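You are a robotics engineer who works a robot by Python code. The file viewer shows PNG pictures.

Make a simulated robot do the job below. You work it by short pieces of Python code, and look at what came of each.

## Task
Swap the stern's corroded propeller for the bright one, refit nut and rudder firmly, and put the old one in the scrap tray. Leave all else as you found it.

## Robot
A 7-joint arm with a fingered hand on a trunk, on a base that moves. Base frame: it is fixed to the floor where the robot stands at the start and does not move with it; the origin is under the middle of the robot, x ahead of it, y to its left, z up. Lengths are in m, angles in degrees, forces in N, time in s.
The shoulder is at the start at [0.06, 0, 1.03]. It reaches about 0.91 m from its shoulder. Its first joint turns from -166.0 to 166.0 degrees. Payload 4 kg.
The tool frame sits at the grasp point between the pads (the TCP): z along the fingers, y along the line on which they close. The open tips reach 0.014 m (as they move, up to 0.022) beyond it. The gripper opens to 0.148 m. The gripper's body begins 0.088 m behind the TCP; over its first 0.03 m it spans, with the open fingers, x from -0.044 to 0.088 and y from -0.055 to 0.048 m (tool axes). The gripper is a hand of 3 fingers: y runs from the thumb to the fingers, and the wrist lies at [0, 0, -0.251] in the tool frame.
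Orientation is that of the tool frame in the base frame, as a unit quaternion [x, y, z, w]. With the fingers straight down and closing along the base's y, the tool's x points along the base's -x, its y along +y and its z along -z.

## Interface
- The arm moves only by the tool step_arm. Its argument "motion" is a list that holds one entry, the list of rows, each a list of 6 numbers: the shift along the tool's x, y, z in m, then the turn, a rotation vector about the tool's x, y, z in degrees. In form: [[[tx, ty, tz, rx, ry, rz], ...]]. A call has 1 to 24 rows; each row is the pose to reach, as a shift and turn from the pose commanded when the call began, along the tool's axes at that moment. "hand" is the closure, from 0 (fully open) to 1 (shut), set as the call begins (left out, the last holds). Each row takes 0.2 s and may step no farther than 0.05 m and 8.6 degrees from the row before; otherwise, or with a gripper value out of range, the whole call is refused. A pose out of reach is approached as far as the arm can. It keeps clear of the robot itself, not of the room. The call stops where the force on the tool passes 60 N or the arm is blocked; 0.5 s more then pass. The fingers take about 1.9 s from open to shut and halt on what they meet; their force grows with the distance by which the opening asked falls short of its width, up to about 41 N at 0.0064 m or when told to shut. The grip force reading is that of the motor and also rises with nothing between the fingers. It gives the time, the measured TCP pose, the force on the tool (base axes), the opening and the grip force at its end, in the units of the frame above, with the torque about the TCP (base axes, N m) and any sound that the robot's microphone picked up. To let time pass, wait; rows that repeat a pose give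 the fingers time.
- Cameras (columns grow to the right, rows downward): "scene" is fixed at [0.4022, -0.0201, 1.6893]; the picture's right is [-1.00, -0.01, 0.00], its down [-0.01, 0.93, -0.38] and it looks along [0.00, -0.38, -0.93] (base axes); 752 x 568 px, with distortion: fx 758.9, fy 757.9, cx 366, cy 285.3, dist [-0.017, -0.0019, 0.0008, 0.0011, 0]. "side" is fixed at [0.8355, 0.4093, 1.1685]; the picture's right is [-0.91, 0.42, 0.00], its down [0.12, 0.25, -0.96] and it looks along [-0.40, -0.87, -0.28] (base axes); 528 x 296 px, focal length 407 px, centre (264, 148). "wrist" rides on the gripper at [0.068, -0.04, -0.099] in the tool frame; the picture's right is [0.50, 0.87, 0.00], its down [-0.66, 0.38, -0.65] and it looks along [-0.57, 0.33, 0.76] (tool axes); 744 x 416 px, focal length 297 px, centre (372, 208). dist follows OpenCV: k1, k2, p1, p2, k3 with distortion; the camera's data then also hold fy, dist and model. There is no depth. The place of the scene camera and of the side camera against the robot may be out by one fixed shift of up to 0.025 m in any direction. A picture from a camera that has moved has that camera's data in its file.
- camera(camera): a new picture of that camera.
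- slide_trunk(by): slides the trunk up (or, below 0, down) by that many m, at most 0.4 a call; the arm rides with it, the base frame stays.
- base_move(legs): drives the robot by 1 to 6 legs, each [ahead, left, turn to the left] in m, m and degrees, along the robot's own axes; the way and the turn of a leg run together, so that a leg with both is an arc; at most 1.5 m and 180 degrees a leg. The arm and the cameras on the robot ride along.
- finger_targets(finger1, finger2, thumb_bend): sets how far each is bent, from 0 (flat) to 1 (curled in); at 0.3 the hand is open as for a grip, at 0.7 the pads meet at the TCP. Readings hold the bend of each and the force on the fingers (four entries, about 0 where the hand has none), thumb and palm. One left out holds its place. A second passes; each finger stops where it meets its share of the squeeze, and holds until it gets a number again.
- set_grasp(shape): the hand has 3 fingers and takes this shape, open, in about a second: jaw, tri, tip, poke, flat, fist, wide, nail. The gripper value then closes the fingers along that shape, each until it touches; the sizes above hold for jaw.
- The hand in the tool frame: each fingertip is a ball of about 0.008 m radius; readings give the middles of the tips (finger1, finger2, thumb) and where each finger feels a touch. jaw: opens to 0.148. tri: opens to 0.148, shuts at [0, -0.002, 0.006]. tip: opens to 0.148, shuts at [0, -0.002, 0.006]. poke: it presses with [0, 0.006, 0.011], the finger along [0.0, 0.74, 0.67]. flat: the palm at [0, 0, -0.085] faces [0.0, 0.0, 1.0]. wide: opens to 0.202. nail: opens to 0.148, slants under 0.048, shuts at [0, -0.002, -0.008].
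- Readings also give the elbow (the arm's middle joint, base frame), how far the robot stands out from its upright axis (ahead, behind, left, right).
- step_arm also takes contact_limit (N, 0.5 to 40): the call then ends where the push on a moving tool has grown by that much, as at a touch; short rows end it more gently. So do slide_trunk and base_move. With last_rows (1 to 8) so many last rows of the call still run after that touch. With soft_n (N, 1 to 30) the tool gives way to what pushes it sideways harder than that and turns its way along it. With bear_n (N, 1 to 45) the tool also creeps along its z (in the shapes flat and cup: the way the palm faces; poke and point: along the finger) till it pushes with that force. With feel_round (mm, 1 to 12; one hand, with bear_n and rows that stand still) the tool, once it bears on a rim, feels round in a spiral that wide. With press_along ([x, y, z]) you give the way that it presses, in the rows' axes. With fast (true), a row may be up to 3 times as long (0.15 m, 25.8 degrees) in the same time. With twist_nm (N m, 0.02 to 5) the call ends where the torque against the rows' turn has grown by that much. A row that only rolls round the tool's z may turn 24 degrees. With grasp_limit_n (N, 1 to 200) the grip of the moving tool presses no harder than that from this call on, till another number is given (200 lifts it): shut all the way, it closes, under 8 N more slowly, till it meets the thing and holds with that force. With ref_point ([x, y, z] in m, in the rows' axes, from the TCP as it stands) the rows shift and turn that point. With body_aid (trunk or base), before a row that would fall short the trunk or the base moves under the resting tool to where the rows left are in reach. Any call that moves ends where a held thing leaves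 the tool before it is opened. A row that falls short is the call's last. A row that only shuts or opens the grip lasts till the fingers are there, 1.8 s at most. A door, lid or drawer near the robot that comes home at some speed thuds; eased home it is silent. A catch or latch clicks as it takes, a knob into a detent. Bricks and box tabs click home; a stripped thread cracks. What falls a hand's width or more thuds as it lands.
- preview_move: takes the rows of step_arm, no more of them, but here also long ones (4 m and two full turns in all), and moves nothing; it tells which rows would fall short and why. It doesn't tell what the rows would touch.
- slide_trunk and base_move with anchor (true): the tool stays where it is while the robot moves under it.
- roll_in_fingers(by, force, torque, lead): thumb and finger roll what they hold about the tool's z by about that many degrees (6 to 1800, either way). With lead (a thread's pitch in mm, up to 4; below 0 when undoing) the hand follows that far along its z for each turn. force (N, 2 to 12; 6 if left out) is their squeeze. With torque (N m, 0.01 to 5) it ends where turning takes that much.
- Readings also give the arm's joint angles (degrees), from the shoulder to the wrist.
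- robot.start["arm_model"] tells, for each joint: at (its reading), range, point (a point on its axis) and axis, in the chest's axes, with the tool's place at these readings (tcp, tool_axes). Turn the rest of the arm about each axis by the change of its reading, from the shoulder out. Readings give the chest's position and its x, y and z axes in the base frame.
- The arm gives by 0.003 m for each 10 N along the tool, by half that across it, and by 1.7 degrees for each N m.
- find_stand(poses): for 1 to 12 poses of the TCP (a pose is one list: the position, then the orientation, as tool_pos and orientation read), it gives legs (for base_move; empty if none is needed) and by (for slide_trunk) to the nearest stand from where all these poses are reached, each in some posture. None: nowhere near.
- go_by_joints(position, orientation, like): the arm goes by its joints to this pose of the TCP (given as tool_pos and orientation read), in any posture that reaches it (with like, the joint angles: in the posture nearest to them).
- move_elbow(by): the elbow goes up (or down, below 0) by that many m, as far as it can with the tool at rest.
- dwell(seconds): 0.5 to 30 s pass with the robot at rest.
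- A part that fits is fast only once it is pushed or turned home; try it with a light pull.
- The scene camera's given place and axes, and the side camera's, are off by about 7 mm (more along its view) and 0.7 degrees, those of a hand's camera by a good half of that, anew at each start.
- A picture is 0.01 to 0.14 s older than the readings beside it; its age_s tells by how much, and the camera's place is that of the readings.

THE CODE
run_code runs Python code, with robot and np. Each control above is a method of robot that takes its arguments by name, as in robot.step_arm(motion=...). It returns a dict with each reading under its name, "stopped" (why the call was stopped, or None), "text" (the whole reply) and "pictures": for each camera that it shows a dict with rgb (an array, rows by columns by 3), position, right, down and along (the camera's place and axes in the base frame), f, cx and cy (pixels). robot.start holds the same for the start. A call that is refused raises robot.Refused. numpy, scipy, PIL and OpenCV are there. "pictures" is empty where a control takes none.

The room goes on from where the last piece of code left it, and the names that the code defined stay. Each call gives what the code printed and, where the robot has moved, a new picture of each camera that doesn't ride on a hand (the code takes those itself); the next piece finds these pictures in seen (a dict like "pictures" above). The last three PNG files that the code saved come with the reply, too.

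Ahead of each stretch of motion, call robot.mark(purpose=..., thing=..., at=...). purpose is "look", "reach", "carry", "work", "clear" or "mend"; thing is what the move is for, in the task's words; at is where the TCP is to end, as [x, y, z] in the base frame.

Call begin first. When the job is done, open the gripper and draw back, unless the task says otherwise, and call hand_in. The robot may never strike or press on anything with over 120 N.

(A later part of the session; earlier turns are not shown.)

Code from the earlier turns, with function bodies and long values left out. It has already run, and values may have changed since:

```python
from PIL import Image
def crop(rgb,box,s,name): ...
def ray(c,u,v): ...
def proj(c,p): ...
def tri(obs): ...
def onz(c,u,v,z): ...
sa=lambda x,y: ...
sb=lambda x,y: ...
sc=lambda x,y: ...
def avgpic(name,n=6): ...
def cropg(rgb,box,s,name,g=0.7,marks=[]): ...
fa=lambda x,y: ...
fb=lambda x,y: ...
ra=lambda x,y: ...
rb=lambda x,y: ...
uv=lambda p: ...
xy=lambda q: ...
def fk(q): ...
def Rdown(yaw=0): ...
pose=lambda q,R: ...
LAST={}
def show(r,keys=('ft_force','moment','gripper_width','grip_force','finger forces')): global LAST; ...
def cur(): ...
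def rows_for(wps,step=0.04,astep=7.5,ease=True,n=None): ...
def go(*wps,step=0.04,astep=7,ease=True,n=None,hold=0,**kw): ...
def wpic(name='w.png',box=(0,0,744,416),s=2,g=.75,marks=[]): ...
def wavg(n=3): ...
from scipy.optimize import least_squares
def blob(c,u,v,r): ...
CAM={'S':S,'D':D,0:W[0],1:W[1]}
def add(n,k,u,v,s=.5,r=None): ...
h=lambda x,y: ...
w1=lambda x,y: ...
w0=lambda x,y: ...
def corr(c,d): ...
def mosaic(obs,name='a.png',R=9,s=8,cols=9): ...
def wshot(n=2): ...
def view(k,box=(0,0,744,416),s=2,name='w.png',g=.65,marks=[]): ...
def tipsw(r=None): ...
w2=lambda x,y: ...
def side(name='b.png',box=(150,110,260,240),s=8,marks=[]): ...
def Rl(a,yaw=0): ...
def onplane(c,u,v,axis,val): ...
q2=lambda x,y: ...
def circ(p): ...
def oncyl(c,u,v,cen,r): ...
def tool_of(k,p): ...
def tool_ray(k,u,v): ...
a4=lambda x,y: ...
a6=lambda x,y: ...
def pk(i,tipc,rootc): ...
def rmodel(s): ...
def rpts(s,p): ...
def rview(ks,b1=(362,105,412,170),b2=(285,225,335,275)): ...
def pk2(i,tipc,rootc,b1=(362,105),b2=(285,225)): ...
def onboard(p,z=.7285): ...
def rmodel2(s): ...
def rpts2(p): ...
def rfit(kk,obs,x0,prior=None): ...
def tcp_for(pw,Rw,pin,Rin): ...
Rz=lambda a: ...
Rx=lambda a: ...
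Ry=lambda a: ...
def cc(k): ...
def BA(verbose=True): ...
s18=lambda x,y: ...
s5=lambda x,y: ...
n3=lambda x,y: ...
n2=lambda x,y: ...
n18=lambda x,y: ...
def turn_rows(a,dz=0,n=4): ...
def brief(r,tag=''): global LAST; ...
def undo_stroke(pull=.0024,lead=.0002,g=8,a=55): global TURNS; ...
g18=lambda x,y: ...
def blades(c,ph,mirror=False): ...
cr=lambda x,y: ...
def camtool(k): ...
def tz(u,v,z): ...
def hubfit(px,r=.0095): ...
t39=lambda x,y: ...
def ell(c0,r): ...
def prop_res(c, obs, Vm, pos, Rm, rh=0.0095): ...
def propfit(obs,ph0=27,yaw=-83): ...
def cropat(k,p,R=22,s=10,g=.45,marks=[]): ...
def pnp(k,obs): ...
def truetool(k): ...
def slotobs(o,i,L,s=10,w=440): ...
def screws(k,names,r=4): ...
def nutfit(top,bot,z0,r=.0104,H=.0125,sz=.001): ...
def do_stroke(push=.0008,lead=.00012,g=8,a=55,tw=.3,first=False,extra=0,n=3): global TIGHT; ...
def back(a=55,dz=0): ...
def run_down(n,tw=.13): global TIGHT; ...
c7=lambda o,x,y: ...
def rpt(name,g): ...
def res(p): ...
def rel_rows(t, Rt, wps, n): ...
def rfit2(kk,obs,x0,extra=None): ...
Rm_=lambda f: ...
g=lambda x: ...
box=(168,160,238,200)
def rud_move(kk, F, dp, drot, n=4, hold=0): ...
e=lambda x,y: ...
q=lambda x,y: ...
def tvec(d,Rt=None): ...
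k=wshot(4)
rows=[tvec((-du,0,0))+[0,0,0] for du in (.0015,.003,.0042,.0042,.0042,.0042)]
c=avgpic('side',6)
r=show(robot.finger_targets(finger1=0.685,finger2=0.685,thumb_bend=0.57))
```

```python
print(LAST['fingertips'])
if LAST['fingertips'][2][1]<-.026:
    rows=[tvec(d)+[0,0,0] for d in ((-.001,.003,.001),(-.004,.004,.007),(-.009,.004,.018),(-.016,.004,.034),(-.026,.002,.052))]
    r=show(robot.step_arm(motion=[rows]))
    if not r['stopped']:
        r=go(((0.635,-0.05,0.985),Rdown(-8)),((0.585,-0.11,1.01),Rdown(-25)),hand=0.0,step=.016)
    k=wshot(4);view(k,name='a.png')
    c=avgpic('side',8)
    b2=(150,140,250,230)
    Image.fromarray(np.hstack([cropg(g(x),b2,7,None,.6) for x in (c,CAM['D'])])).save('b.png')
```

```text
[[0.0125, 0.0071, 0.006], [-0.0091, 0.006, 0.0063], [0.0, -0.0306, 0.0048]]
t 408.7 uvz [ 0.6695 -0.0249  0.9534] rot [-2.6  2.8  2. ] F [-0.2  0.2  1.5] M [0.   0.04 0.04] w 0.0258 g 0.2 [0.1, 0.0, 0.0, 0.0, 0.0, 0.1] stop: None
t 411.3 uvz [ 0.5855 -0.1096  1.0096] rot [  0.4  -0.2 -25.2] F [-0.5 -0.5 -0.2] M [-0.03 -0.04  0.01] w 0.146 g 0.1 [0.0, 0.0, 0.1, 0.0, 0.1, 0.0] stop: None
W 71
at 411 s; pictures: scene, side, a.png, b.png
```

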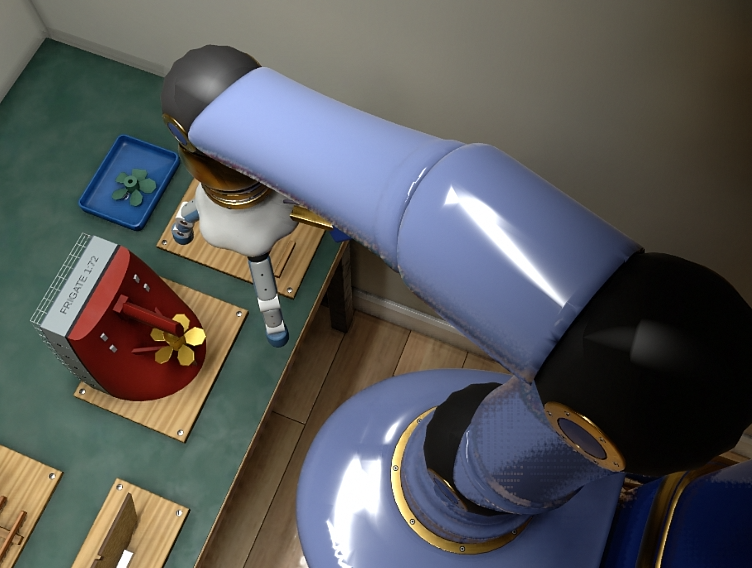

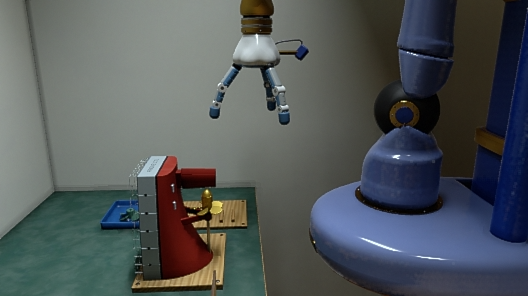

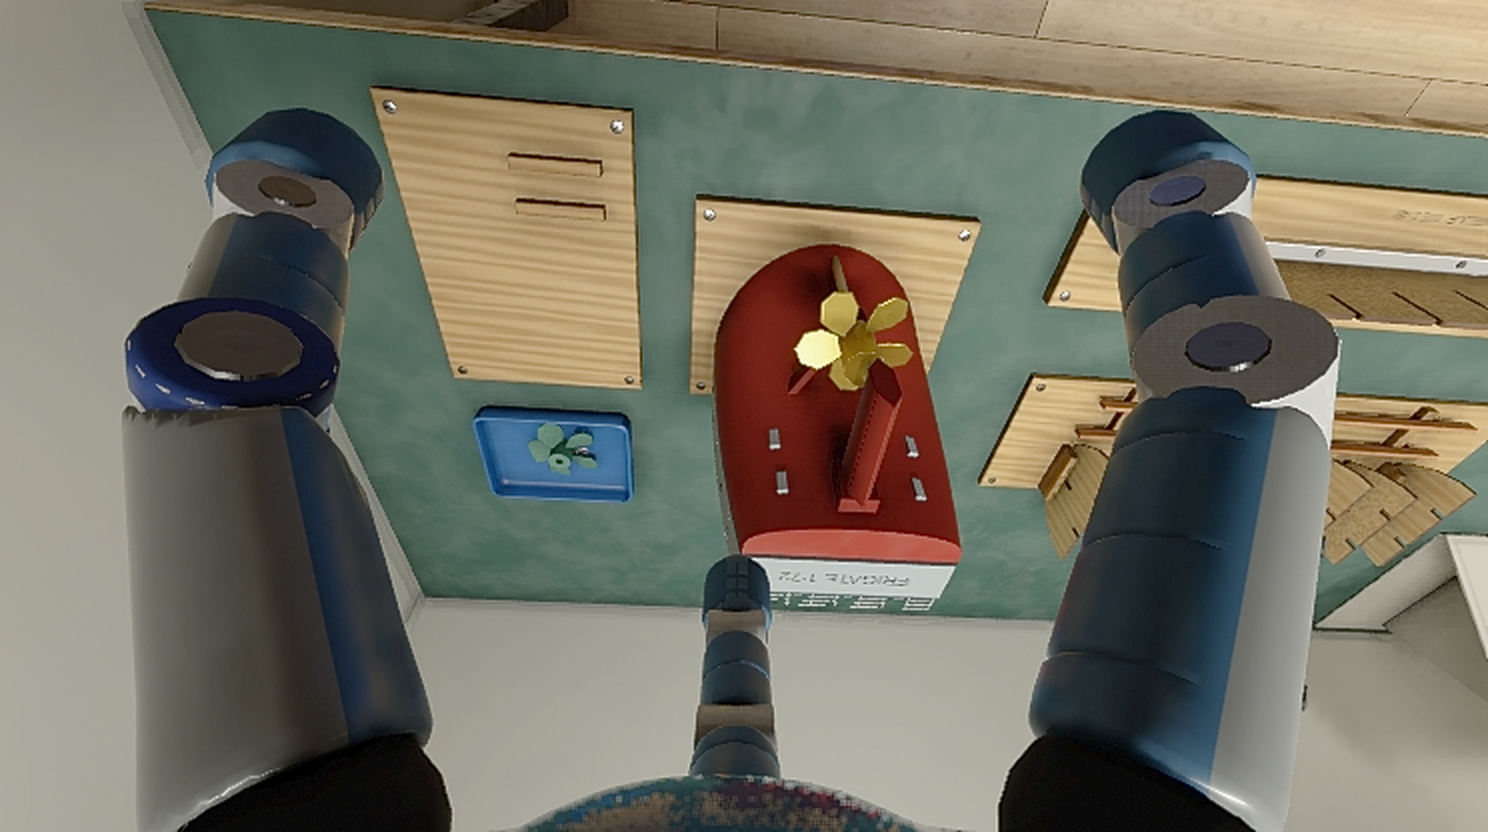

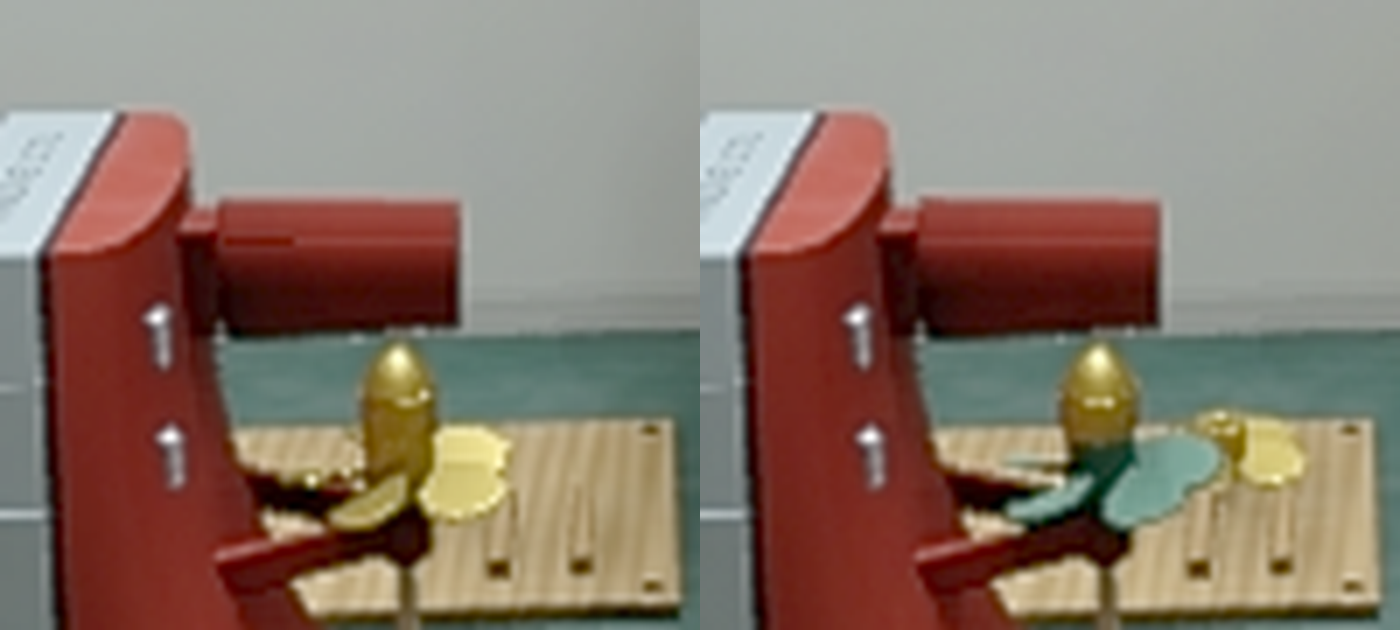

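```python
c=avgpic('side',24)
b3=(194,182,222,222)
Image.fromarray(np.hstack([cropg(g(x),b3,22,None,.7) for x in (c,CAM['D'])])).save('a.png')
A=c['rgb'].astype(float);Bm=CAM['D']['rgb'].astype(float)
def shift(A,Bm,bx):
    x0,y0,x1,y1=bx
    from scipy.ndimage import shift as sh
    def res(p):
        S=np.stack([sh(Bm[y0-4:y1+4,x0-4:x1+4,j],(p[1],p[0]),order=3,mode='nearest') for j in range(3)],-1)[4:-4,4:-4]
        return (A[y0:y1,x0:x1]-p[2]*S).ravel()
    return least_squares(res,[0,0,1],loss='soft_l1',f_scale=8,diff_step=None).x.round(2)
print('nut cone',shift(A,Bm,(200,187,214,196)),'rudder',shift(A,Bm,(186,166,219,186)),'hull',shift(A,Bm,(150,152,180,200)))
s=avgpic('scene',6)
Image.fromarray(np.hstack([cropg(g(x),(0,100,330,568),2,None,.8) for x in (s,CAM['S'])])).save('b.png')
```

```text
nut cone [-0.02 -0.02  1.  ] rudder [-0.    0.02  0.99] hull [-0.  0.  1.]
at 411 s; pictures: a.png, b.png
```

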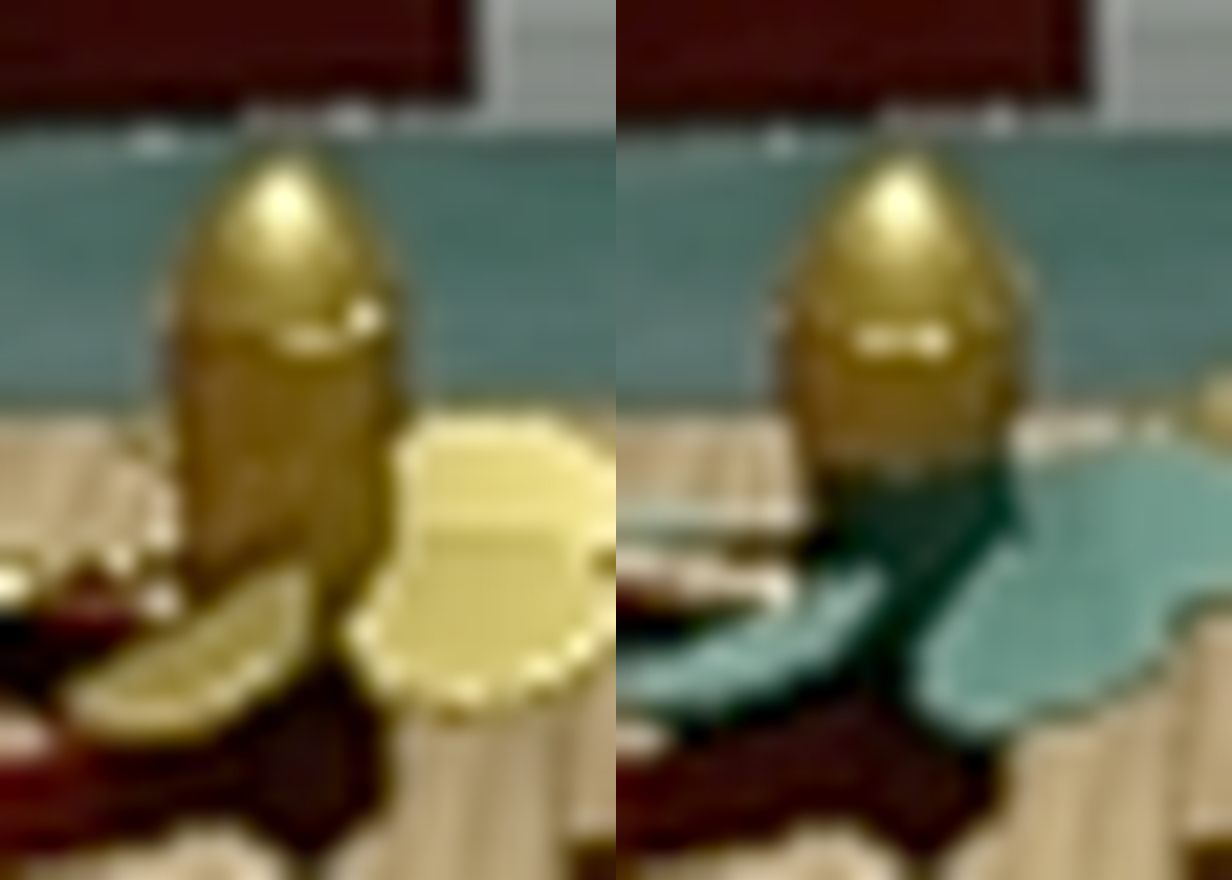

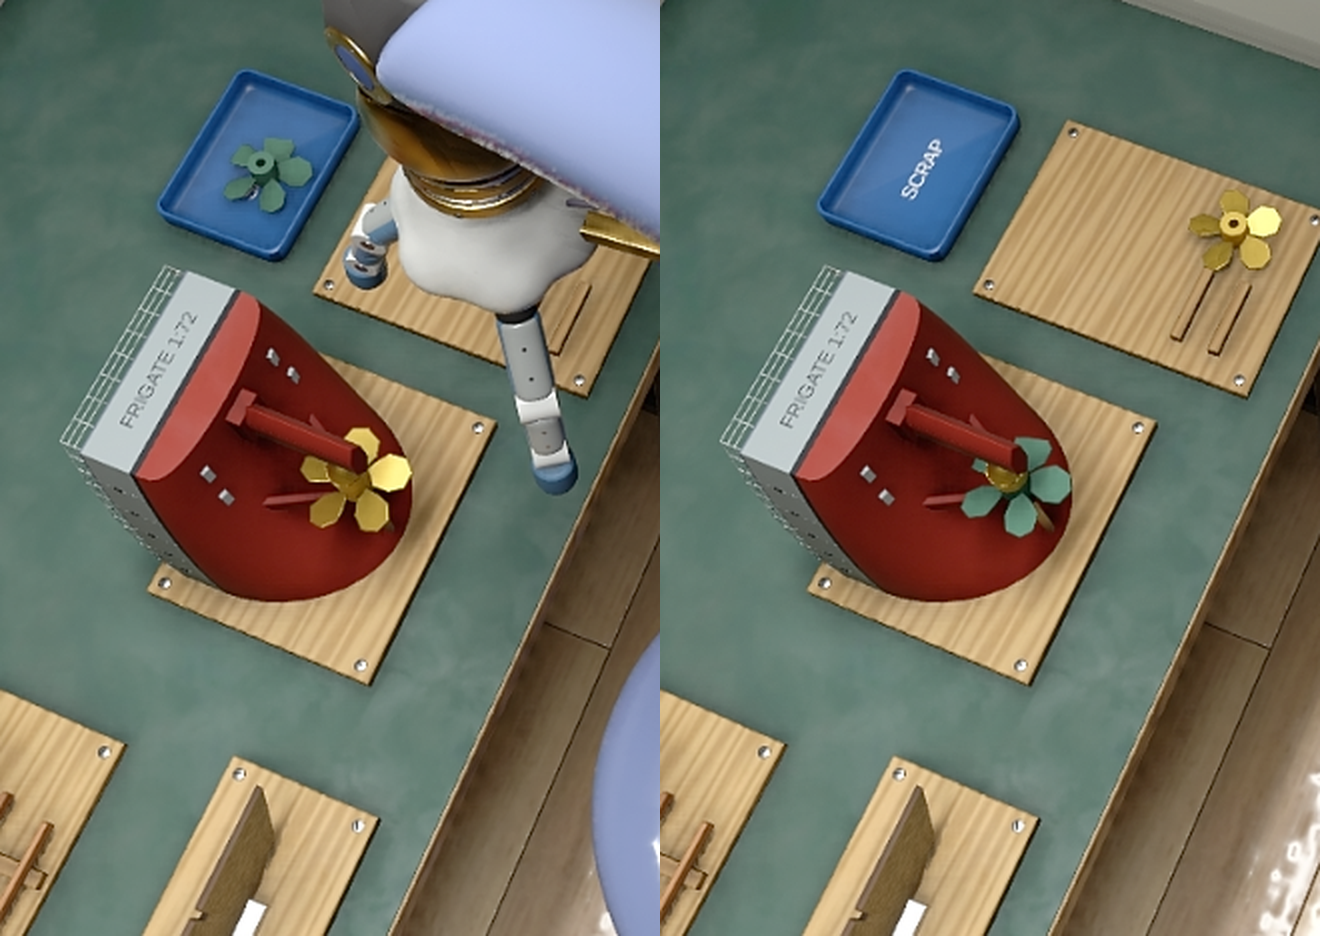

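Request:
hand_in()

```text
Handed in.
```

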